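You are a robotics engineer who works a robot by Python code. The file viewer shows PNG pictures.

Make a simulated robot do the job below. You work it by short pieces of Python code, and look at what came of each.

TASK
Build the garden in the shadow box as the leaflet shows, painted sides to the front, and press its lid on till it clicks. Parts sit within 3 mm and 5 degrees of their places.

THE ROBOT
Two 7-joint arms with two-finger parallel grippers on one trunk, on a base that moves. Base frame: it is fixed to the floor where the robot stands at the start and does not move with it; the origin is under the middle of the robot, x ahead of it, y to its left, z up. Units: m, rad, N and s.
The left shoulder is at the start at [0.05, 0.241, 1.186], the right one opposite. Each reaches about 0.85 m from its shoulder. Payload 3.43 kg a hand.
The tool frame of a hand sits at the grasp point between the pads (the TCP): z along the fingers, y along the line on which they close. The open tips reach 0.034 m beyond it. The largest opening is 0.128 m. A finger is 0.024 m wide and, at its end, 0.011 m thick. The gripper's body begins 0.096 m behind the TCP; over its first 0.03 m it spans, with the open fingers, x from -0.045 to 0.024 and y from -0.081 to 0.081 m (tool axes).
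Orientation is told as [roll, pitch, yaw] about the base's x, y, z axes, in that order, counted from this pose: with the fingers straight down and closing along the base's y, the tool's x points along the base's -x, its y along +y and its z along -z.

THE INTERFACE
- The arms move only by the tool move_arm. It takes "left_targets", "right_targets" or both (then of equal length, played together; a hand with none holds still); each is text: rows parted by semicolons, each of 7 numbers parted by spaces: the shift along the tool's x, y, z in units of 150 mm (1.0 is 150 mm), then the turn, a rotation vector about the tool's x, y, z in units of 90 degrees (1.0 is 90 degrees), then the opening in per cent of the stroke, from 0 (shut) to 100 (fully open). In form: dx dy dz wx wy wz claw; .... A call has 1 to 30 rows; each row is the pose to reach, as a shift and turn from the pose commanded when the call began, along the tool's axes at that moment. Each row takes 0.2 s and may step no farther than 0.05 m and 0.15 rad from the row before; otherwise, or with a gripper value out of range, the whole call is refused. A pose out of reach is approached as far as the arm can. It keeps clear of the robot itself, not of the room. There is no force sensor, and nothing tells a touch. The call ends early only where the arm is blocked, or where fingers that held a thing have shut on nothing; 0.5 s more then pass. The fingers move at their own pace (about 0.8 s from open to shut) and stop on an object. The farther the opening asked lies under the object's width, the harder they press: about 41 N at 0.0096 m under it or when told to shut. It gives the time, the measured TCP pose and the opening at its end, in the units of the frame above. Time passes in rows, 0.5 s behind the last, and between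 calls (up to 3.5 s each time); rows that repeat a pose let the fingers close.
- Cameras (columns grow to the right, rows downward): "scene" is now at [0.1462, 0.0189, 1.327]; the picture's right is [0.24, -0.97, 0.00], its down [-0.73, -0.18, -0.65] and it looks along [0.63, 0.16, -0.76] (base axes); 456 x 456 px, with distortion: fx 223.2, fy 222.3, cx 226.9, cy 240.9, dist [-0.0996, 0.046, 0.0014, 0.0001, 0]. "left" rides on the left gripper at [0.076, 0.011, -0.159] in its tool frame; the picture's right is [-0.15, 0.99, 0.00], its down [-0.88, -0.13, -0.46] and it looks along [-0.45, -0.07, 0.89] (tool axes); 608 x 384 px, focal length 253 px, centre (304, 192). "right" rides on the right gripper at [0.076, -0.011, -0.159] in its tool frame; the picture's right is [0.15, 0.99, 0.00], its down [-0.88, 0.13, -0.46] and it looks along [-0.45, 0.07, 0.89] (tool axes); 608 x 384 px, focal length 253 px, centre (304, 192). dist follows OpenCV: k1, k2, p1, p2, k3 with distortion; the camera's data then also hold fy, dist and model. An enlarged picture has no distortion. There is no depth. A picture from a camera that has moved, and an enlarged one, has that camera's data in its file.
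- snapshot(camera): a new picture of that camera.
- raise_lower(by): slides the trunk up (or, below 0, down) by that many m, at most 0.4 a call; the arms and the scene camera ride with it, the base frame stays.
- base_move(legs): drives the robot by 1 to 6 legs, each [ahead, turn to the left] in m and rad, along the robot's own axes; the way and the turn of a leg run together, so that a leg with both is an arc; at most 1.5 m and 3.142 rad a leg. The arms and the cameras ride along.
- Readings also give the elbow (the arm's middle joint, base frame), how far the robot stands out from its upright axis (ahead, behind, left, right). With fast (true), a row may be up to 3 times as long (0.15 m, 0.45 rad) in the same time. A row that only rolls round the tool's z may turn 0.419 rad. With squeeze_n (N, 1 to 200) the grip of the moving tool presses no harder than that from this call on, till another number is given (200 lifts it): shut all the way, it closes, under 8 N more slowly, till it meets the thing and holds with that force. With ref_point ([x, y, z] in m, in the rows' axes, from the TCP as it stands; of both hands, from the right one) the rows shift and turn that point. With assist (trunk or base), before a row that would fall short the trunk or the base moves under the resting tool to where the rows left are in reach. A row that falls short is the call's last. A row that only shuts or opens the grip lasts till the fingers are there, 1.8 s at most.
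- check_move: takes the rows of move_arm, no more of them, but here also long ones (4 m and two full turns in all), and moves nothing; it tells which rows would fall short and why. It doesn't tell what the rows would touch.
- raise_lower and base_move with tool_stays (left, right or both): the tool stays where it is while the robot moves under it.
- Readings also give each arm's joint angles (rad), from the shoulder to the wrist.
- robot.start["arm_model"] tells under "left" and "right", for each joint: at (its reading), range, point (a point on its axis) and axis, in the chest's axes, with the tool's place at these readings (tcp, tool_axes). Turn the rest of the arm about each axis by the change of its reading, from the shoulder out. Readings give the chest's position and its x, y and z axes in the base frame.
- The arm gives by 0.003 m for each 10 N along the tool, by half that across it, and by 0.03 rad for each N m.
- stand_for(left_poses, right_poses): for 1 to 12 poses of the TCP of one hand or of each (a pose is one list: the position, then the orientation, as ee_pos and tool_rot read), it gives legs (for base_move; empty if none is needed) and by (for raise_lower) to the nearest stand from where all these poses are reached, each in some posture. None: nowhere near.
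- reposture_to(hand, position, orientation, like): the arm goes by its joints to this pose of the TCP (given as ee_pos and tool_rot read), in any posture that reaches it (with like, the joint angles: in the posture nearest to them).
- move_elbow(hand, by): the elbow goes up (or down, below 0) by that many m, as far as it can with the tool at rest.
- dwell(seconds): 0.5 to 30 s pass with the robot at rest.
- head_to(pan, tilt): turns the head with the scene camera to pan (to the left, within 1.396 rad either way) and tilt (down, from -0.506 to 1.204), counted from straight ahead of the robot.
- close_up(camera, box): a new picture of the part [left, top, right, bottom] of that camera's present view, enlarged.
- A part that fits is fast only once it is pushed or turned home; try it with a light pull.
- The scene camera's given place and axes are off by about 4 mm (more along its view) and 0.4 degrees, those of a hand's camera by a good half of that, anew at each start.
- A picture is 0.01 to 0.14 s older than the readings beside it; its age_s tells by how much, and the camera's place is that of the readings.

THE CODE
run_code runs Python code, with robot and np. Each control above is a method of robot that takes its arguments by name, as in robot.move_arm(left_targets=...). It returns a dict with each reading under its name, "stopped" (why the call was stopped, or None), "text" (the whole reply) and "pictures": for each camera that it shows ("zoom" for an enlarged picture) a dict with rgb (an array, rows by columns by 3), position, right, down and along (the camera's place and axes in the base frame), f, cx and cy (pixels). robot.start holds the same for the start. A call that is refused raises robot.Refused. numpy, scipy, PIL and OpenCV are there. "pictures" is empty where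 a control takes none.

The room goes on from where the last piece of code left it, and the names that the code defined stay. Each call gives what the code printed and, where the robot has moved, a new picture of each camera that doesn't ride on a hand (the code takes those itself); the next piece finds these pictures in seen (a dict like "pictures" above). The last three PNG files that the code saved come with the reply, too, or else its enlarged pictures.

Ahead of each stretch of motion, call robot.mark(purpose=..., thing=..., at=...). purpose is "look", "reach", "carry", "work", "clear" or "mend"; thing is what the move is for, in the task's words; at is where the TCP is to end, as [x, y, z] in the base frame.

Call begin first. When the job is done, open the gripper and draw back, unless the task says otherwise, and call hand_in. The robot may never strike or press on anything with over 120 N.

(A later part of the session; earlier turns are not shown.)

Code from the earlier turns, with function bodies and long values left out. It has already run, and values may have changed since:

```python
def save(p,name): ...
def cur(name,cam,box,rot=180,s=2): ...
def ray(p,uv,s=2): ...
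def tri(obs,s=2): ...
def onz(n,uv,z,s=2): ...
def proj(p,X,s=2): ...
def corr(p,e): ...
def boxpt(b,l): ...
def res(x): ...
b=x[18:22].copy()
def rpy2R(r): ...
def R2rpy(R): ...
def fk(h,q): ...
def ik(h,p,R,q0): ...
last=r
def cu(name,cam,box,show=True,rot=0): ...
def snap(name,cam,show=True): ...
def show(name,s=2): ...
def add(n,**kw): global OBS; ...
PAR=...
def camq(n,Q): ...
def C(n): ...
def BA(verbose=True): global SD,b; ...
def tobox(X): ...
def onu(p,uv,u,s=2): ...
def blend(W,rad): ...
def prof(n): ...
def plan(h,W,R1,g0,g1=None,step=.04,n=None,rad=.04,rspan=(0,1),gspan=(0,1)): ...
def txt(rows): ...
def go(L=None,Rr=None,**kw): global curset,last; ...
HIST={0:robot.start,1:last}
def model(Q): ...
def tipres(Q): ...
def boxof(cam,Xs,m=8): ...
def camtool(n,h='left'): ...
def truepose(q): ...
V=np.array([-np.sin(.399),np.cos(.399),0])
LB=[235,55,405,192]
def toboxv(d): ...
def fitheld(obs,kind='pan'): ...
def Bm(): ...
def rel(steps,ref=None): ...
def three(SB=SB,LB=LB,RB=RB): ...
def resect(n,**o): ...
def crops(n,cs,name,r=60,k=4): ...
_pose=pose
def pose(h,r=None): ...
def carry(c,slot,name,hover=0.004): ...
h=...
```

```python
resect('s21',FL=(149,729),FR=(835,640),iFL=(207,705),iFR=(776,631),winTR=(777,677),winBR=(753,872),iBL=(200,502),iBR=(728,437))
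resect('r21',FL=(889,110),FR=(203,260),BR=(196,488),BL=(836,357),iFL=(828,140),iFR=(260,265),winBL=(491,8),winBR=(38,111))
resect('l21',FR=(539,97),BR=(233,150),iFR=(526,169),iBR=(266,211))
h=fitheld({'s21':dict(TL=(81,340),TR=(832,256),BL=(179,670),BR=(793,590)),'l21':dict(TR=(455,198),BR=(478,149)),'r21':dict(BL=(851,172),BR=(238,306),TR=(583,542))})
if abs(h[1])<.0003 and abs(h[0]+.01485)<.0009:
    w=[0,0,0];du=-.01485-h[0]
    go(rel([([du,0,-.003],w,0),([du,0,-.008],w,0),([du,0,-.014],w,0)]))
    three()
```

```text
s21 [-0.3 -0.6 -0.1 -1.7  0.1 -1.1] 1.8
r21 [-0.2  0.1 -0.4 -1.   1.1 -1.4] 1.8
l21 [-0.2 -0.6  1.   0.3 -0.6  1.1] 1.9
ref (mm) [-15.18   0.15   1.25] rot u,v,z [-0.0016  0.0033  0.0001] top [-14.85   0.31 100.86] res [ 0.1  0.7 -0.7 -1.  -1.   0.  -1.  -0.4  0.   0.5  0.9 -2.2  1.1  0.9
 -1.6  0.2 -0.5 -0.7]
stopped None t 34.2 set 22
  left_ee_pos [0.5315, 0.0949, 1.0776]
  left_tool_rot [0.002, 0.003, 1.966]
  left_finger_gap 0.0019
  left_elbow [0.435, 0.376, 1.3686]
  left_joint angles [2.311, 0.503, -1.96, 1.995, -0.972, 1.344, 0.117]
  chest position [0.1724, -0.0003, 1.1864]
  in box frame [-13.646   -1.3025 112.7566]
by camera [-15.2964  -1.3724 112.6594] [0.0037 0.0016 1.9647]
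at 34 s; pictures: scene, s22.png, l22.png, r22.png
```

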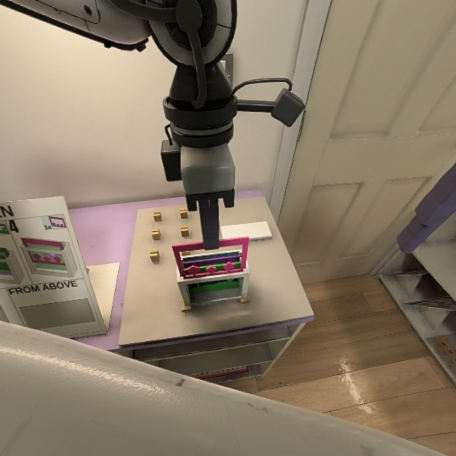

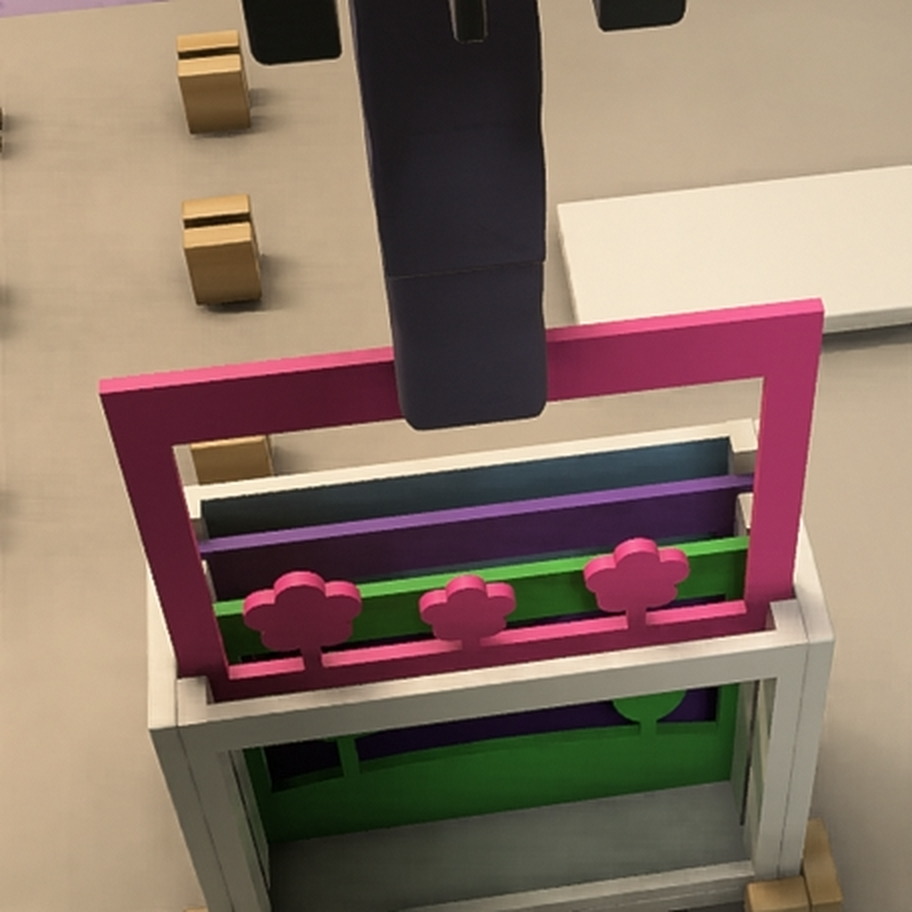

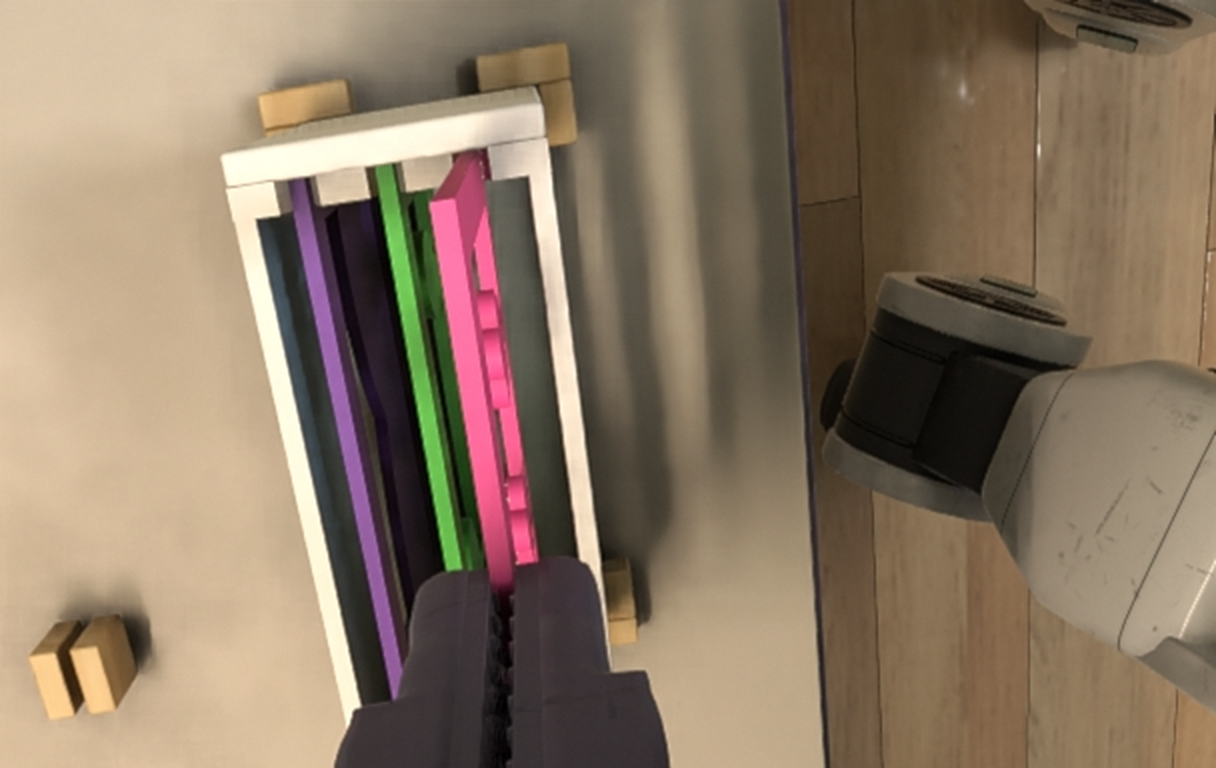

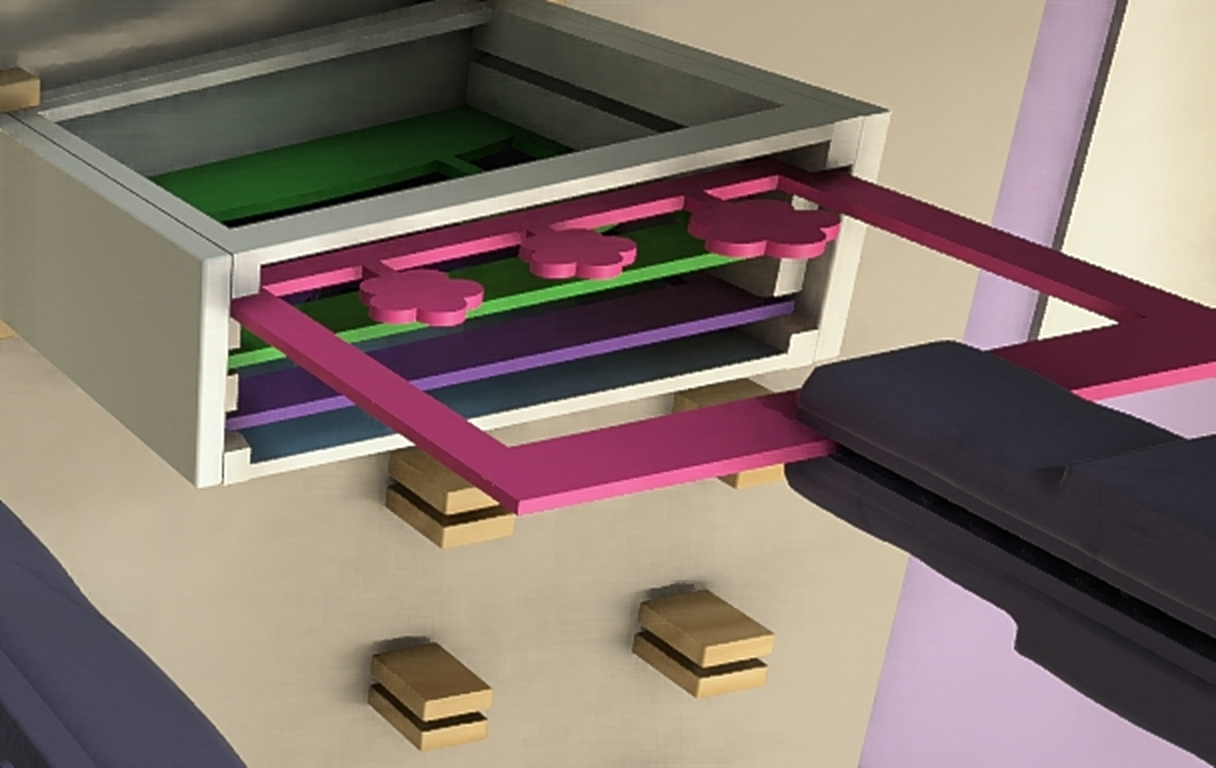

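```python
w=np.array([0.001,-0.001,0.0]);d=np.array([0,0.0,-.0763])
go(rel([(d*f,w*f,0) for f in prof(7)],(-0.015,0,-.013)))
if last['stopped'] is None and abs(tobox(last['left_ee_pos'])[2]-.0363)<.0025:
    robot.mark(purpose='clear',thing='pink flowers panel',at=[float(v) for v in pose('left')[0]])
    go(rel([([0,0,0],[0,0,0],16)]))
three(SB=[170,225,258,313])
```

```text
stopped None t 35.9 set 23
  left_ee_pos [0.531, 0.094, 1.0013]
  left_tool_rot [0.002, 0.003, 1.966]
  left_finger_gap 0.0019
  left_elbow [0.4577, 0.3644, 1.3467]
  left_joint angles [2.197, 0.468, -2.07, 2.07, -1.138, 1.171, 0.195]
  chest position [0.1718, -0.0, 1.1865]
  in box frame [-14.4559  -1.9382  36.4566]
stopped None t 36.5 set 24
  left_ee_pos [0.531, 0.094, 1.0013]
  left_tool_rot [0.002, 0.003, 1.966]
  left_finger_gap 0.0208
  left_elbow [0.4577, 0.3644, 1.3467]
  left_joint angles [2.197, 0.468, -2.07, 2.07, -1.138, 1.171, 0.195]
  chest position [0.1717, -0.0, 1.1865]
  in box frame [-14.4559  -1.9382  36.4566]
by camera [-14.5281  -1.5481  36.7745] [0.0028 0.0028 1.9665]
at 37 s; pictures: scene, s24.png, l24.png, r24.png
```

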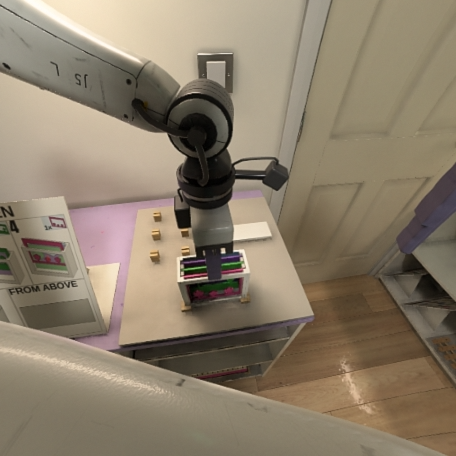

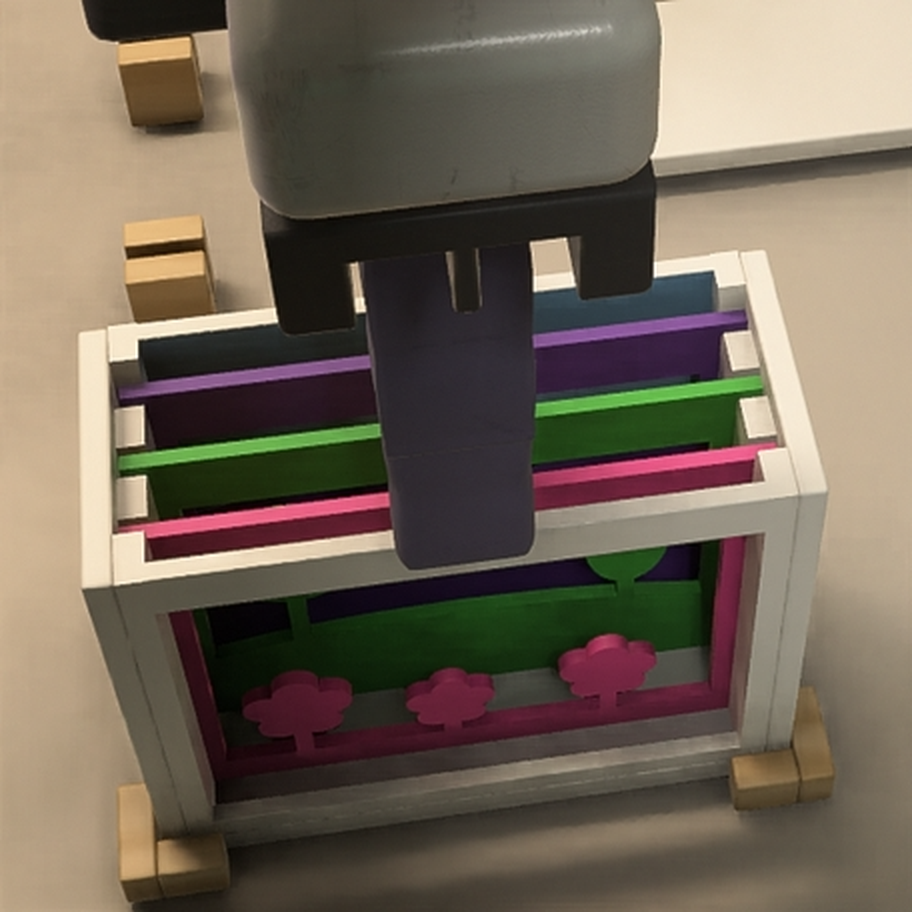

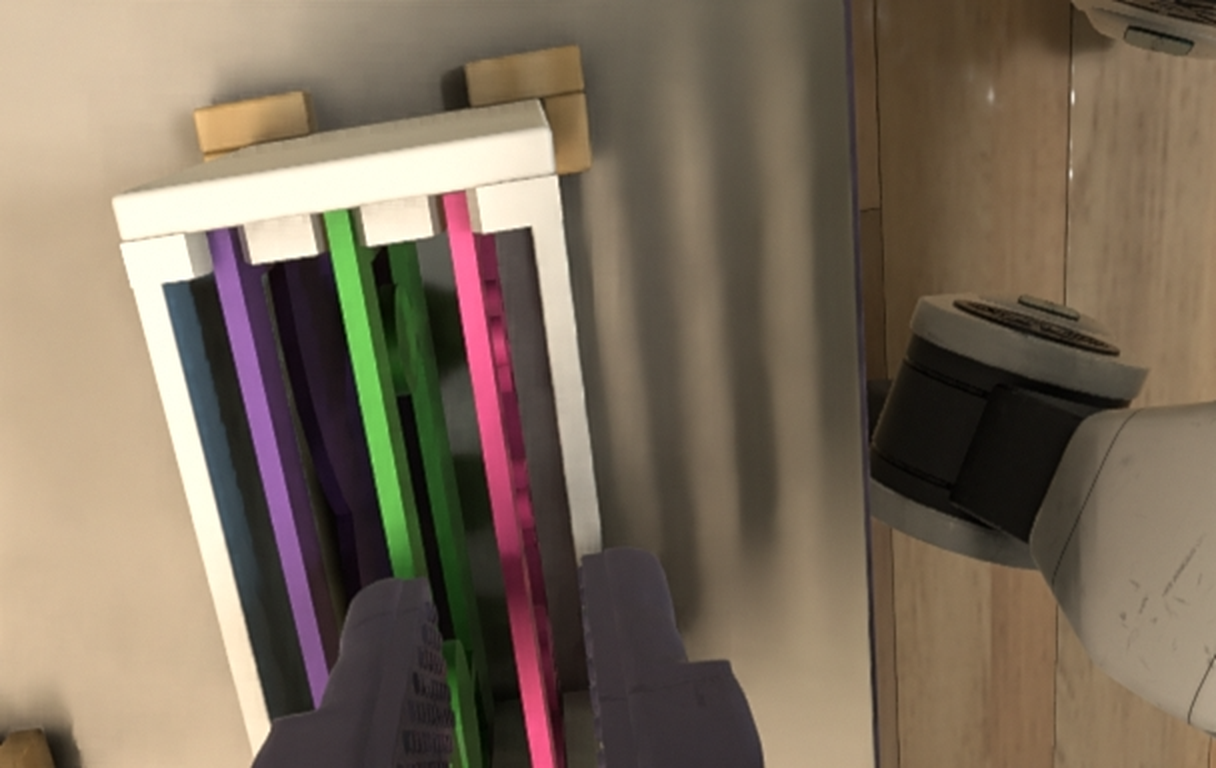

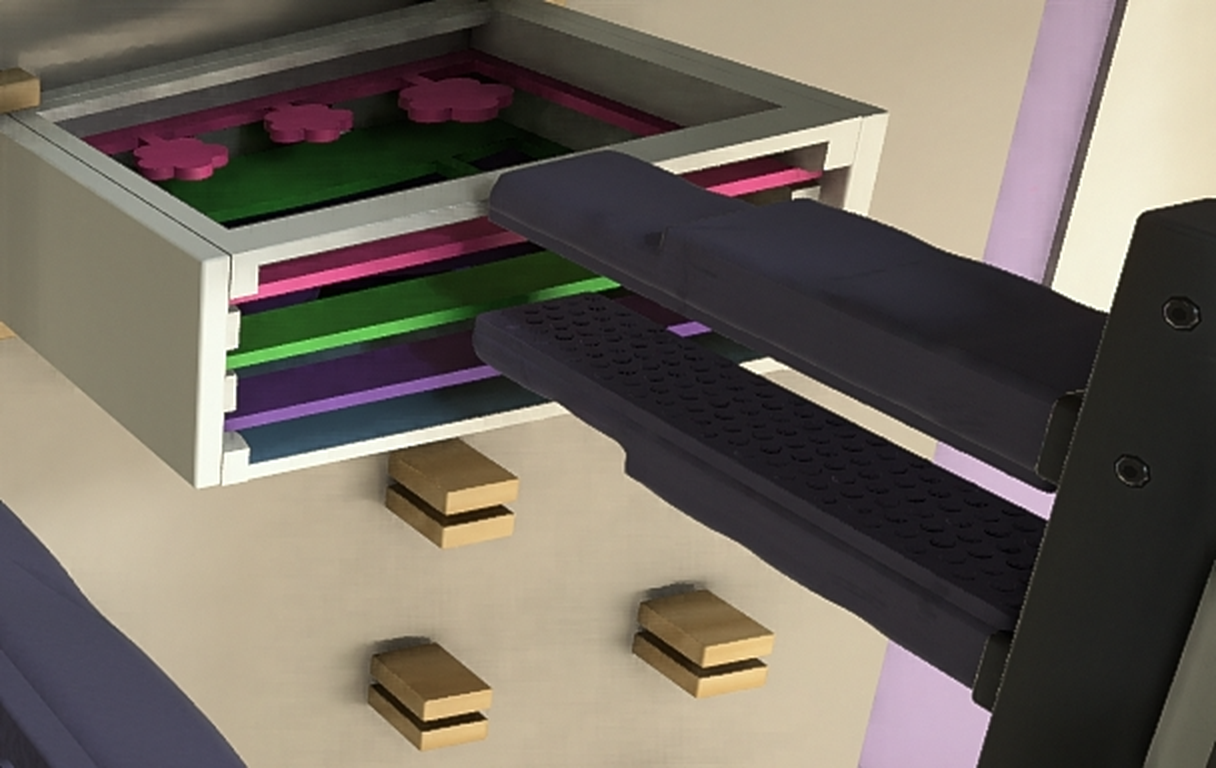

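```python
uF=tobox(PAR['lid'][:3])[0]-PAR['lid'][5]/2
print('lid edge',onu(C('s1lid'),(470,519),uF)*1000,onu(C('s1lid'),(470,543),uF)*1000,onu(C('r1lid'),(578,281),uF)*1000,onu(C('r1lid'),(575,263),uF)*1000)
p=pose('left')[0]
tgt=boxpt(PAR['lid'],(-0.0005,0,0.034-0.0065))
L=plan('left',[p+[0,0,.03],np.r_[tgt[:2],1.02],tgt],rpy2R([-0.001,0,0.4+np.pi/2]),16,62,step=.035,rad=[.025,.06],rspan=(.15,.8),gspan=(.15,.6))
ck=robot.check_move(left_targets=txt(L))['text'];print(len(L),ck)
if 'every row is in reach' in ck:
    robot.mark(purpose='reach',thing='lid',at=[float(v) for v in tgt])
    go(L);print(tobox(tgt)*1000,tobox(pose('left')[0])*1000,R2rpy(pose('left')[1]))
    cu('l25','left',[170,60,450,250]);cu('s25','scene',[208,195,284,271]);cu('s25box','scene',[172,240,256,324])
```

```text
lid edge [ 141.3703 -108.1605  -99.849 ] [ 141.3703 -108.7968 -108.408 ] [ 141.3703 -108.705  -100.5177] [ 141.3703 -108.9584 -107.8054]
12 every row is in reach
stopped None t 39.5 set 25
  left_ee_pos [0.7427, 0.0666, 0.8936]
  left_tool_rot [-0.004, 0.0, 1.972]
  left_finger_gap 0.0788
  left_elbow [0.5296, 0.2556, 1.2247]
  left_joint angles [1.73, 0.103, -2.119, 1.021, -1.141, 1.218, -0.37]
  chest position [0.1722, 0.0015, 1.1848]
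  in box frame [ 170.05   -109.2939  -71.2434]
[ 169.4716 -109.4948  -72.7791] [ 170.0373 -108.5012  -71.2417] [-0.0049 -0.0018  1.9731]
at 39 s; pictures: scene, l25.png, s25.png, s25box.png
```

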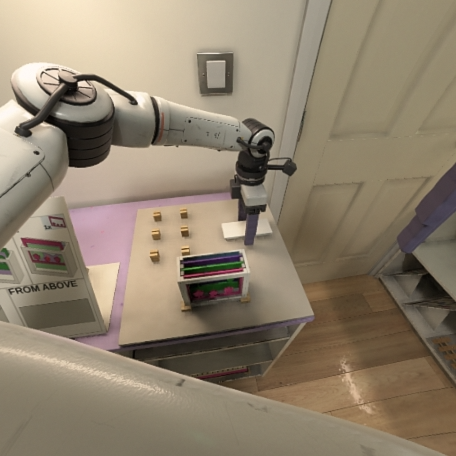

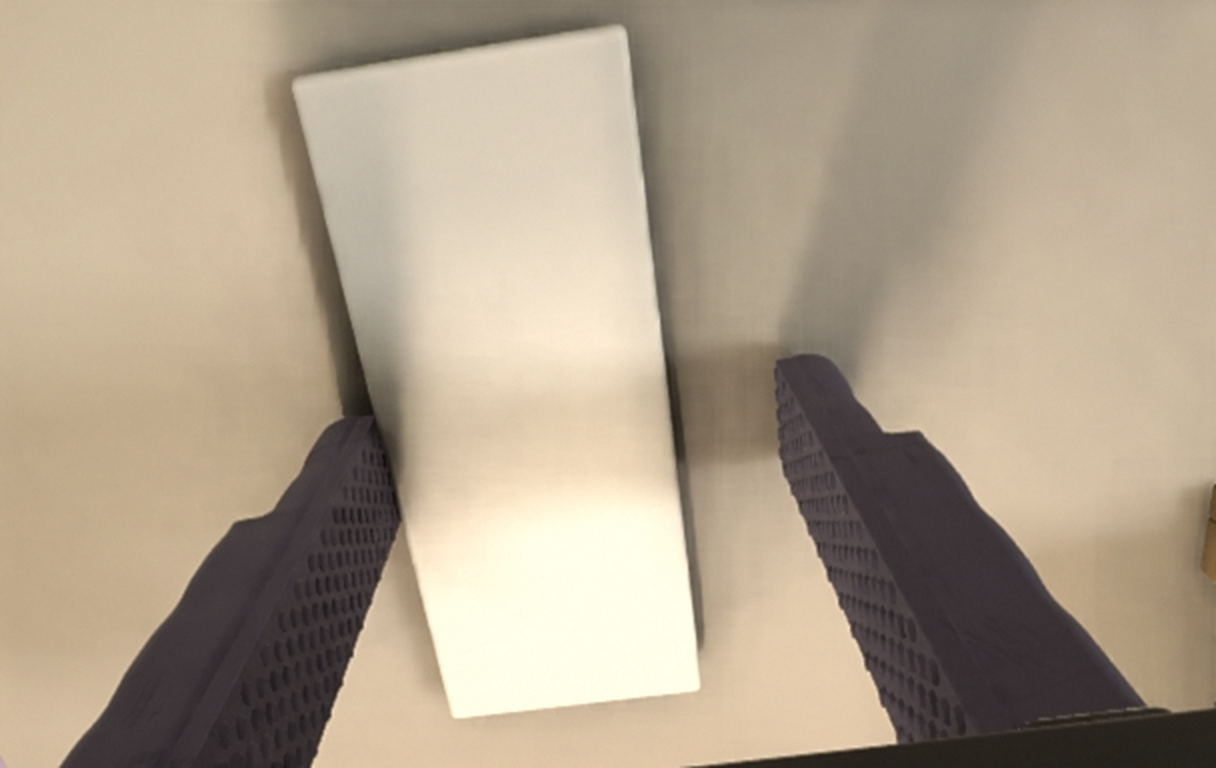

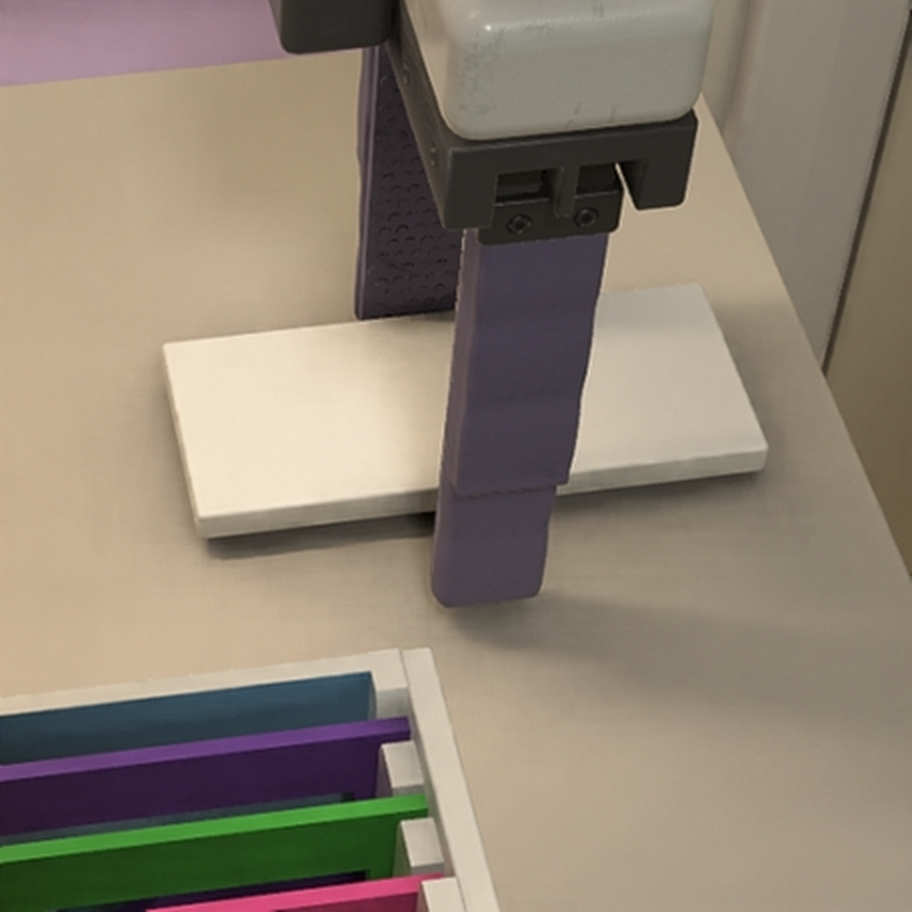

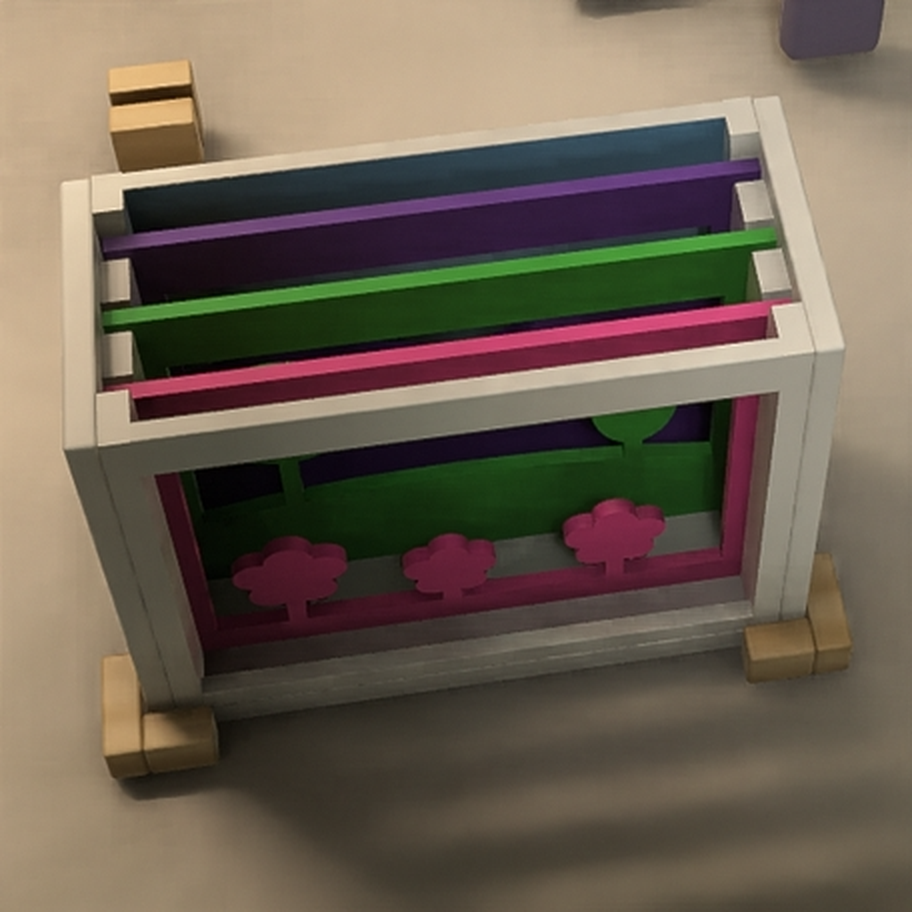

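```python
resect('s25box',FL=(64,451),FR=(846,348),BL=(60,182),BR=(779,96),iBL=(124,191),iBR=(725,118),iFL=(131,423),iFR=(778,337),winTR=(779,391))
h=fitheld({'s25':dict(BL=(162,344),BR=(700,283),FL=(198,517),FR=(768,444)),'l25':dict(BR=(291,79),FR=(626,25),BL=(453,719),FL=(700,690))},'lid')
p,R=truepose(C('l25'));print(tobox(p)*1000,R2rpy(R))
cu('l25z','left',[205,140,306,204]);snap('r25','right')
print(last['text'])
p0,R0_=_pose('left',HIST[24]);print(np.array([tobox(p0+R0_@r[:3]*.15)*1000 for r in L]).round(0),L[:,6])
```

```text
s25box [-0.3  0.1 -0.  -0.4 -0.5 -1.1] 1.1
ref (mm) [ 180.54 -113.44  -99.61] rot u,v,z [-0.0075  0.0112  0.0046] top [ 180.54 -113.44  -99.61] res [ 0.4  1.1  2.8 -0.8  0.1 -0.2  2.   2.4 -0.8  1.4 -1.1  1.4 -0.2 -0.9
  0.5  1.9]
[ 170.0245 -107.7085  -71.24  ] [-0.0057 -0.0035  1.9742]
time_s: 39.5
left_ee_pos: [0.7427, 0.0666, 0.8936]
left_tool_rot: [-0.004, 0.0, 1.972]
left_finger_gap: 0.0788
left_joint angles: [1.73, 0.103, -2.119, 1.021, -1.141, 1.218, -0.37]
left_elbow: [0.5296, 0.2556, 1.2247]
right_ee_pos: [0.5185, -0.2199, 1.1605]
right_tool_rot: [0.0, 0.0, -0.001]
right_finger_gap: 0.1281
right_joint angles: [2.136, 0.915, -1.508, 1.997, -1.026, 1.874, -1.963]
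right_elbow: [0.3956, -0.4746, 1.2975]
left joints allow a turn about the tool's z of: [2.618, -3.491]
trunk travel left (down, up): [-0.357, 0.044]
robot x, y, heading: [0.1685, 0.0002, 0.003]
stands out: [0.64, 0.28, 0.331, 0.536]
chest position: [0.1722, 0.0015, 1.1848]
chest axes: [[1.0, 0.0, -0.0001], [0.0, 1.0, 0.0], [0.0001, 0.0, 1.0]]
head pan, tilt: [0.243, 0.859]
[[ -14.   -2.   49.]
 [   2.  -12.   65.]
 [  30.  -28.   64.]
 [  58.  -45.   62.]
 [  87.  -61.   60.]
 [ 115.  -78.   58.]
 [ 142.  -94.   52.]
 [ 163. -106.   31.]
 [ 169. -110.   -1.]
 [ 170. -110.  -34.]
 [ 170. -110.  -60.]
 [ 170. -110.  -73.]] [16.     16.     22.2906 32.1197 41.9487 51.7778 61.6068 62.     62.
 62.     62.     62.    ]
at 39 s; pictures: l25z.png, r25.png
```

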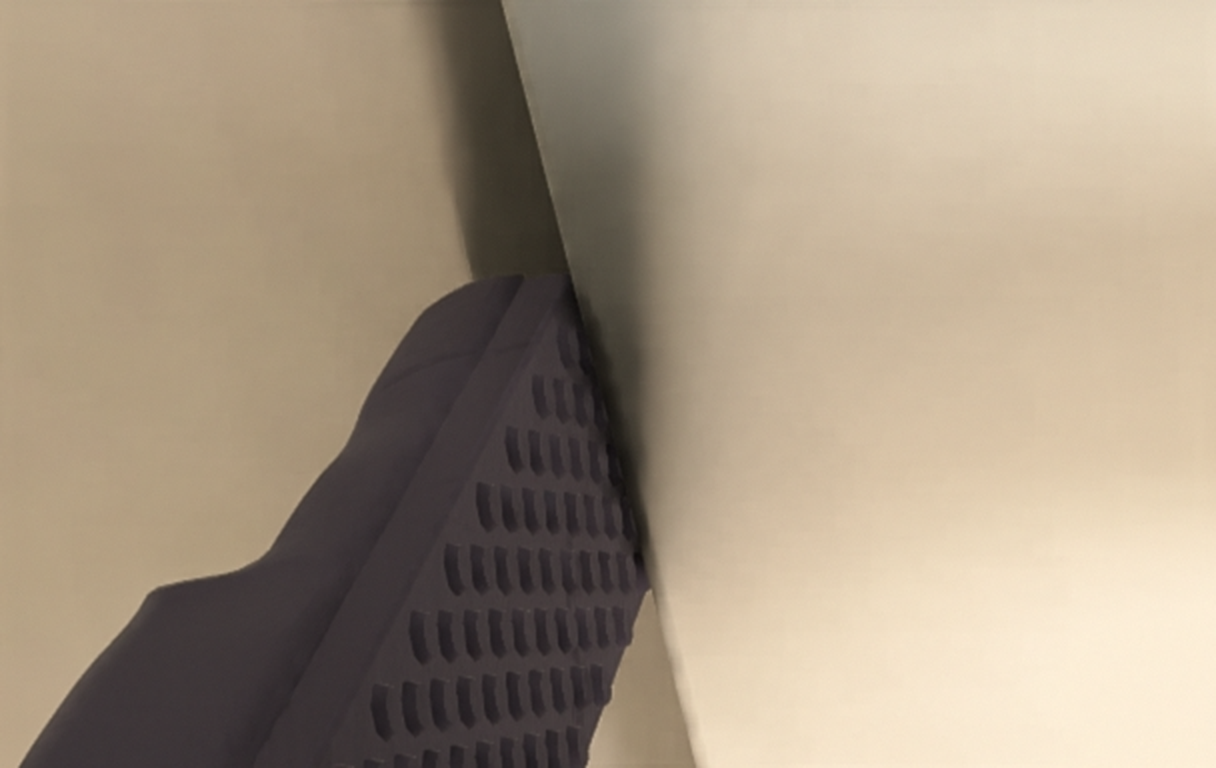

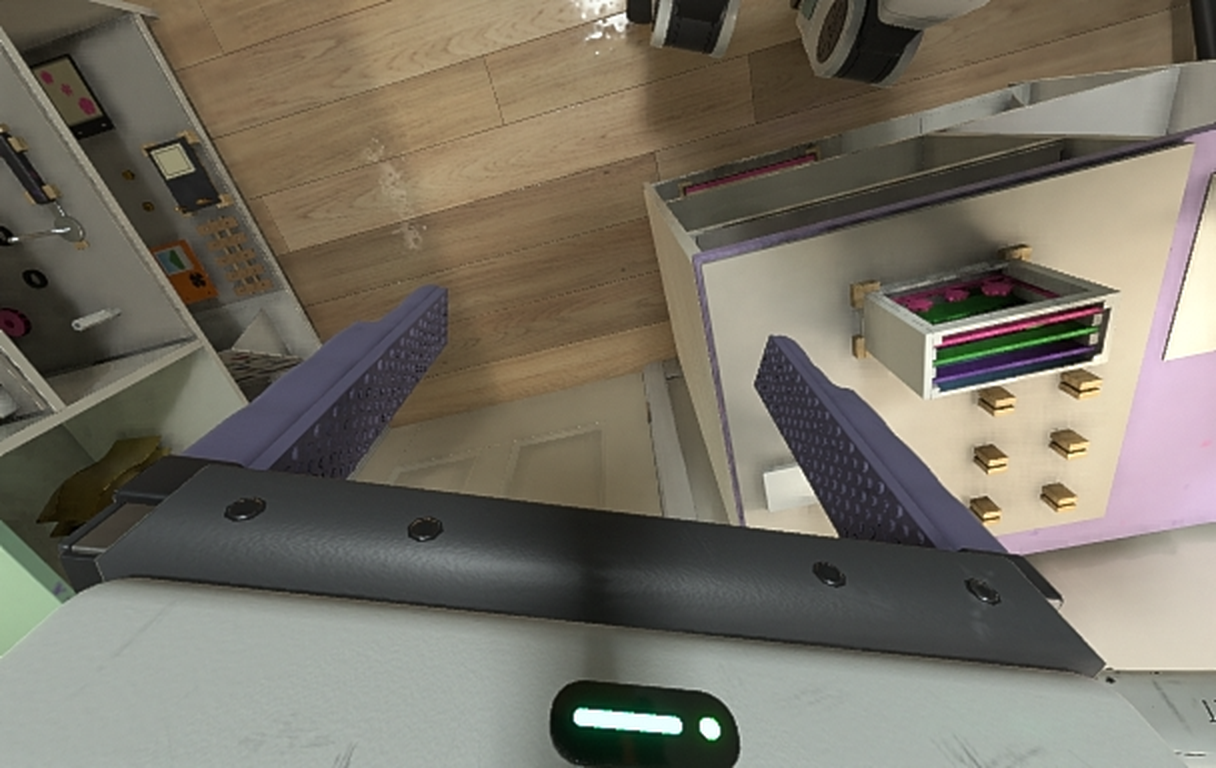

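```python
d=np.array([.0105,-.0055,-.0014]);w=np.array([-.002,.004,0])
robot.mark(purpose='mend',thing='lid',at=[float(v) for v in pose('left')[0]+Bm()@d])
go(rel([(d*f,w*f,62) for f in (.4,.8,1)]))
cu('l26','left',[170,60,450,250]);cu('s26','scene',[208,195,284,271]);cu('s26box','scene',[172,240,256,324],False)
print(tobox(pose('left')[0])*1000,R2rpy(pose('left')[1]))
```

```text
stopped None t 40.7 set 26
  left_ee_pos [0.7546, 0.0655, 0.8918]
  left_tool_rot [-0.005, -0.002, 1.977]
  left_finger_gap 0.0786
  left_elbow [0.5315, 0.2467, 1.2176]
  left_joint angles [1.702, 0.07, -2.11, 0.925, -1.133, 1.244, -0.421]
  chest position [0.1721, 0.0015, 1.1848]
  in box frame [ 180.5921 -114.9227  -73.0434]
[ 181.2583 -114.5993  -72.1724] [-0.005  -0.0018  1.9755]
at 41 s; pictures: scene, l26.png, s26.png
```

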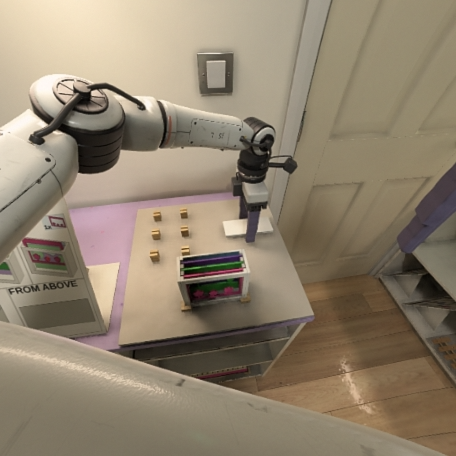

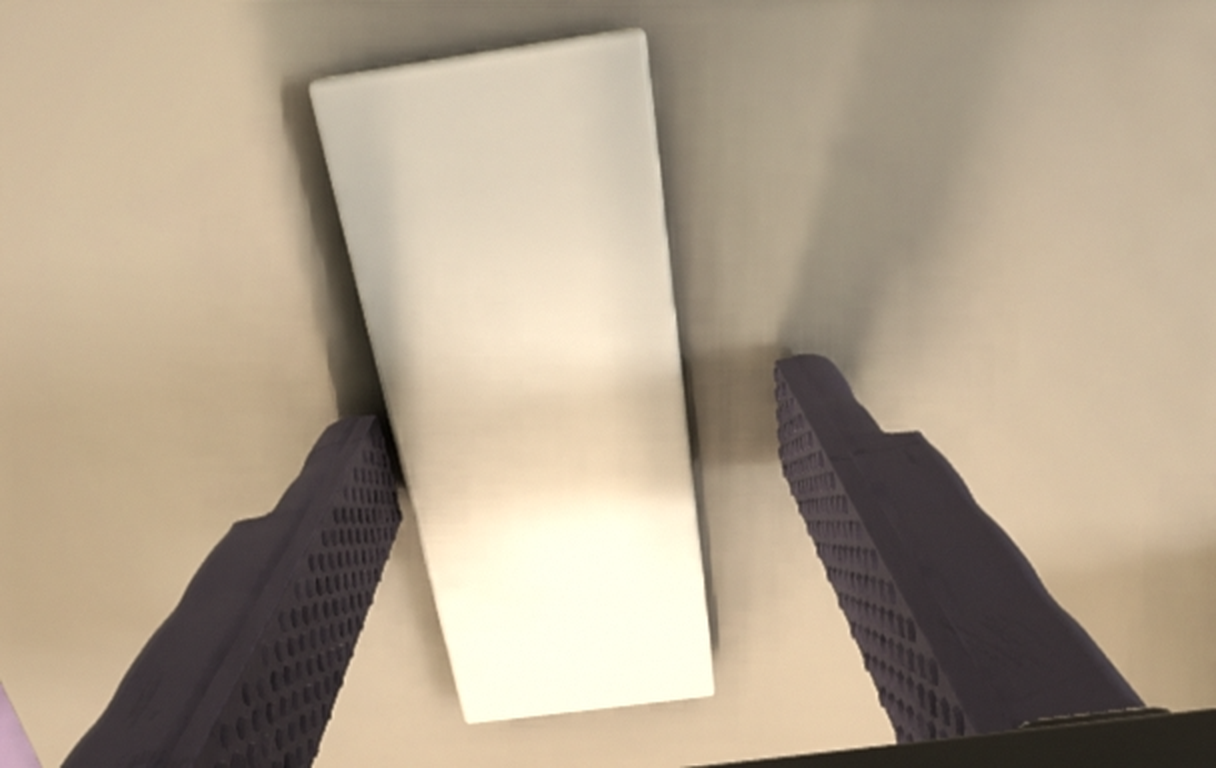

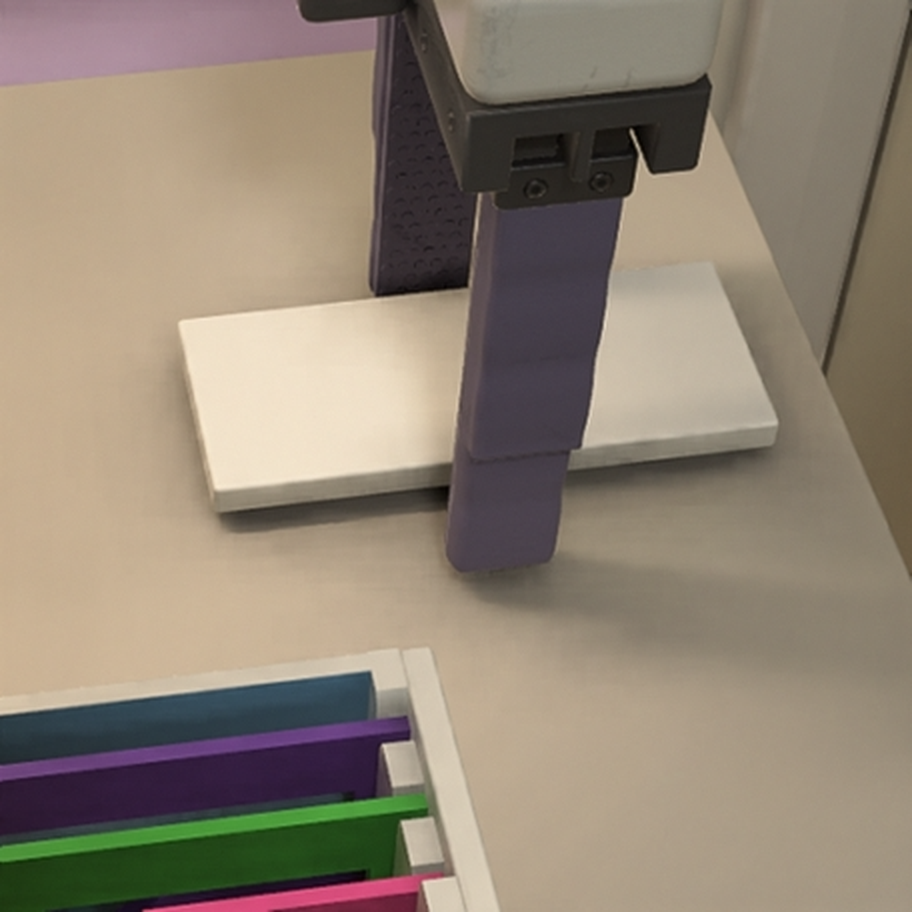

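```python
resect('s26box',FL=(64,451),FR=(846,348),BL=(60,182),BR=(779,96),iBL=(124,191),iBR=(725,118),iFL=(131,423),iFR=(778,337),winTR=(779,391))
h=fitheld({'s26':dict(BL=(178,322),BR=(712,262),FL=(214,493),FR=(779,422)),'l26':dict(BR=(309,83),FR=(646,29),BL=(467,724),FL=(715,695))},'lid')
h2=fitheld({'l26':dict(BR=(309,83),FR=(646,29),BL=(467,724),FL=(715,695))},'lid')
p,R=truepose(C('l26'));print(tobox(p)*1000,R2rpy(R))
cu('l26z','left',[205,140,306,204]);cu('l26y','left',[290,125,391,189]);cu('r26','right',[350,205,451,269]);
```

```text
s26box [-0.3  0.1  0.  -0.4 -0.5 -1.2] 1.1
ref (mm) [ 189.14 -118.76 -100.73] rot u,v,z [-0.0004 -0.0003  0.0066] top [ 189.14 -118.76 -100.73] res [ 0.8 -2.2  0.9 -1.8  1.6 -2.9  1.   1.   3.2  2.8 -1.9  2.5  1.5 -3.
  0.7 -2.4]
ref (mm) [ 189.09 -119.22  -98.75] rot u,v,z [-0.0064 -0.0075  0.0036] top [ 189.09 -119.22  -98.75] res [ 0.   0.1 -0.   0.1 -0.5 -0.1  0.5 -0.1]
[ 181.9246 -114.2759  -71.3014] [-0.0049 -0.0015  1.9741]
at 41 s; pictures: l26z.png, l26y.png, r26.png
```

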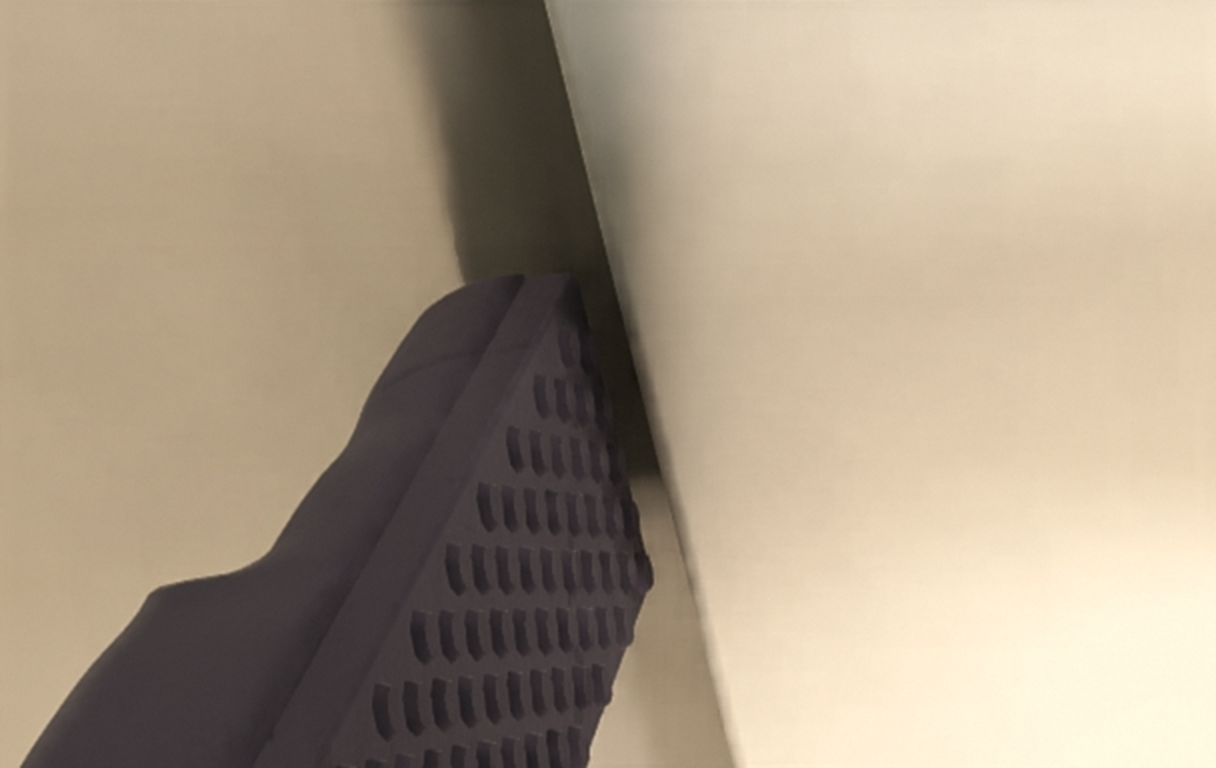

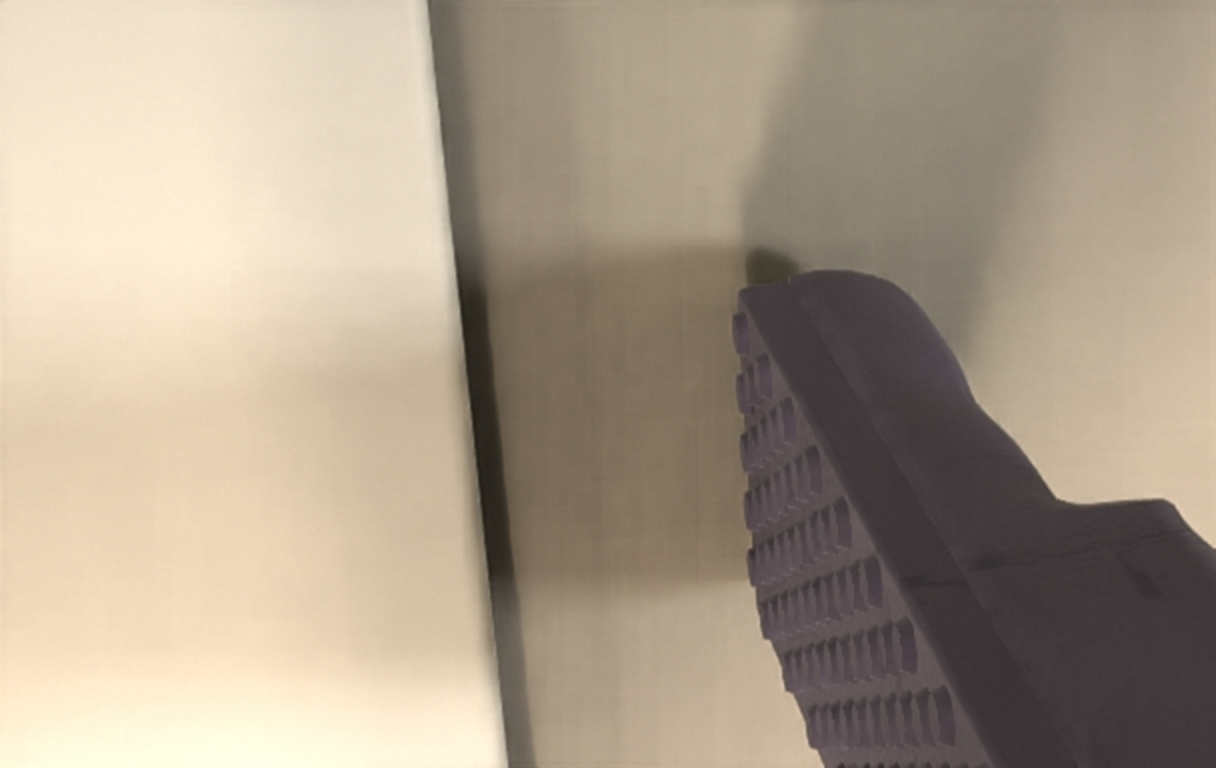

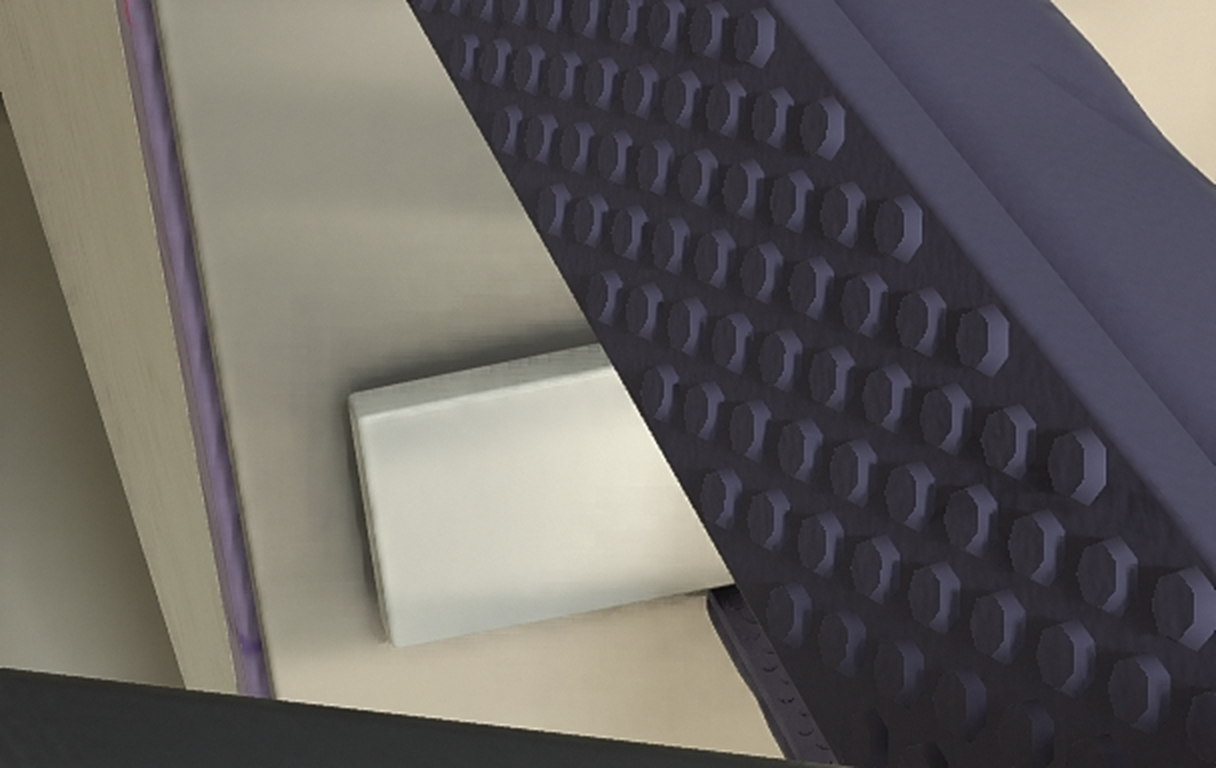

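```python
d=np.array([.0065,-.0045,-.0002]);w=np.array([0,.002,0])
robot.mark(purpose='reach',thing='lid',at=[float(v) for v in pose('left')[0]+Bm()@d])
go(rel([(d*.6,w,62),(d,w,62),(d,w,0)]),squeeze_n=40)
cu('l27','left',[170,60,450,250]);cu('s27','scene',[208,195,284,271]);cu('s27box','scene',[172,240,256,324],False);cu('r27','right',[350,205,451,269])
print(tobox(pose('left')[0])*1000,R2rpy(pose('left')[1]))
```

```text
stopped None t 42.6 set 27
  left_ee_pos [0.7629, 0.0653, 0.8922]
  left_tool_rot [0.0, 0.0, 1.974]
  left_finger_gap 0.0567
  left_elbow [0.5296, 0.2396, 1.2095]
  left_joint angles [1.681, 0.044, -2.1, 0.852, -1.126, 1.265, -0.461]
  chest position [0.172, 0.0015, 1.1848]
  in box frame [ 188.1649 -118.3259  -72.6434]
[ 187.8276 -118.4773  -72.589 ] [ 0.0001 -0.0003  1.974 ]
at 43 s; pictures: scene, l27.png, s27.png, r27.png
```

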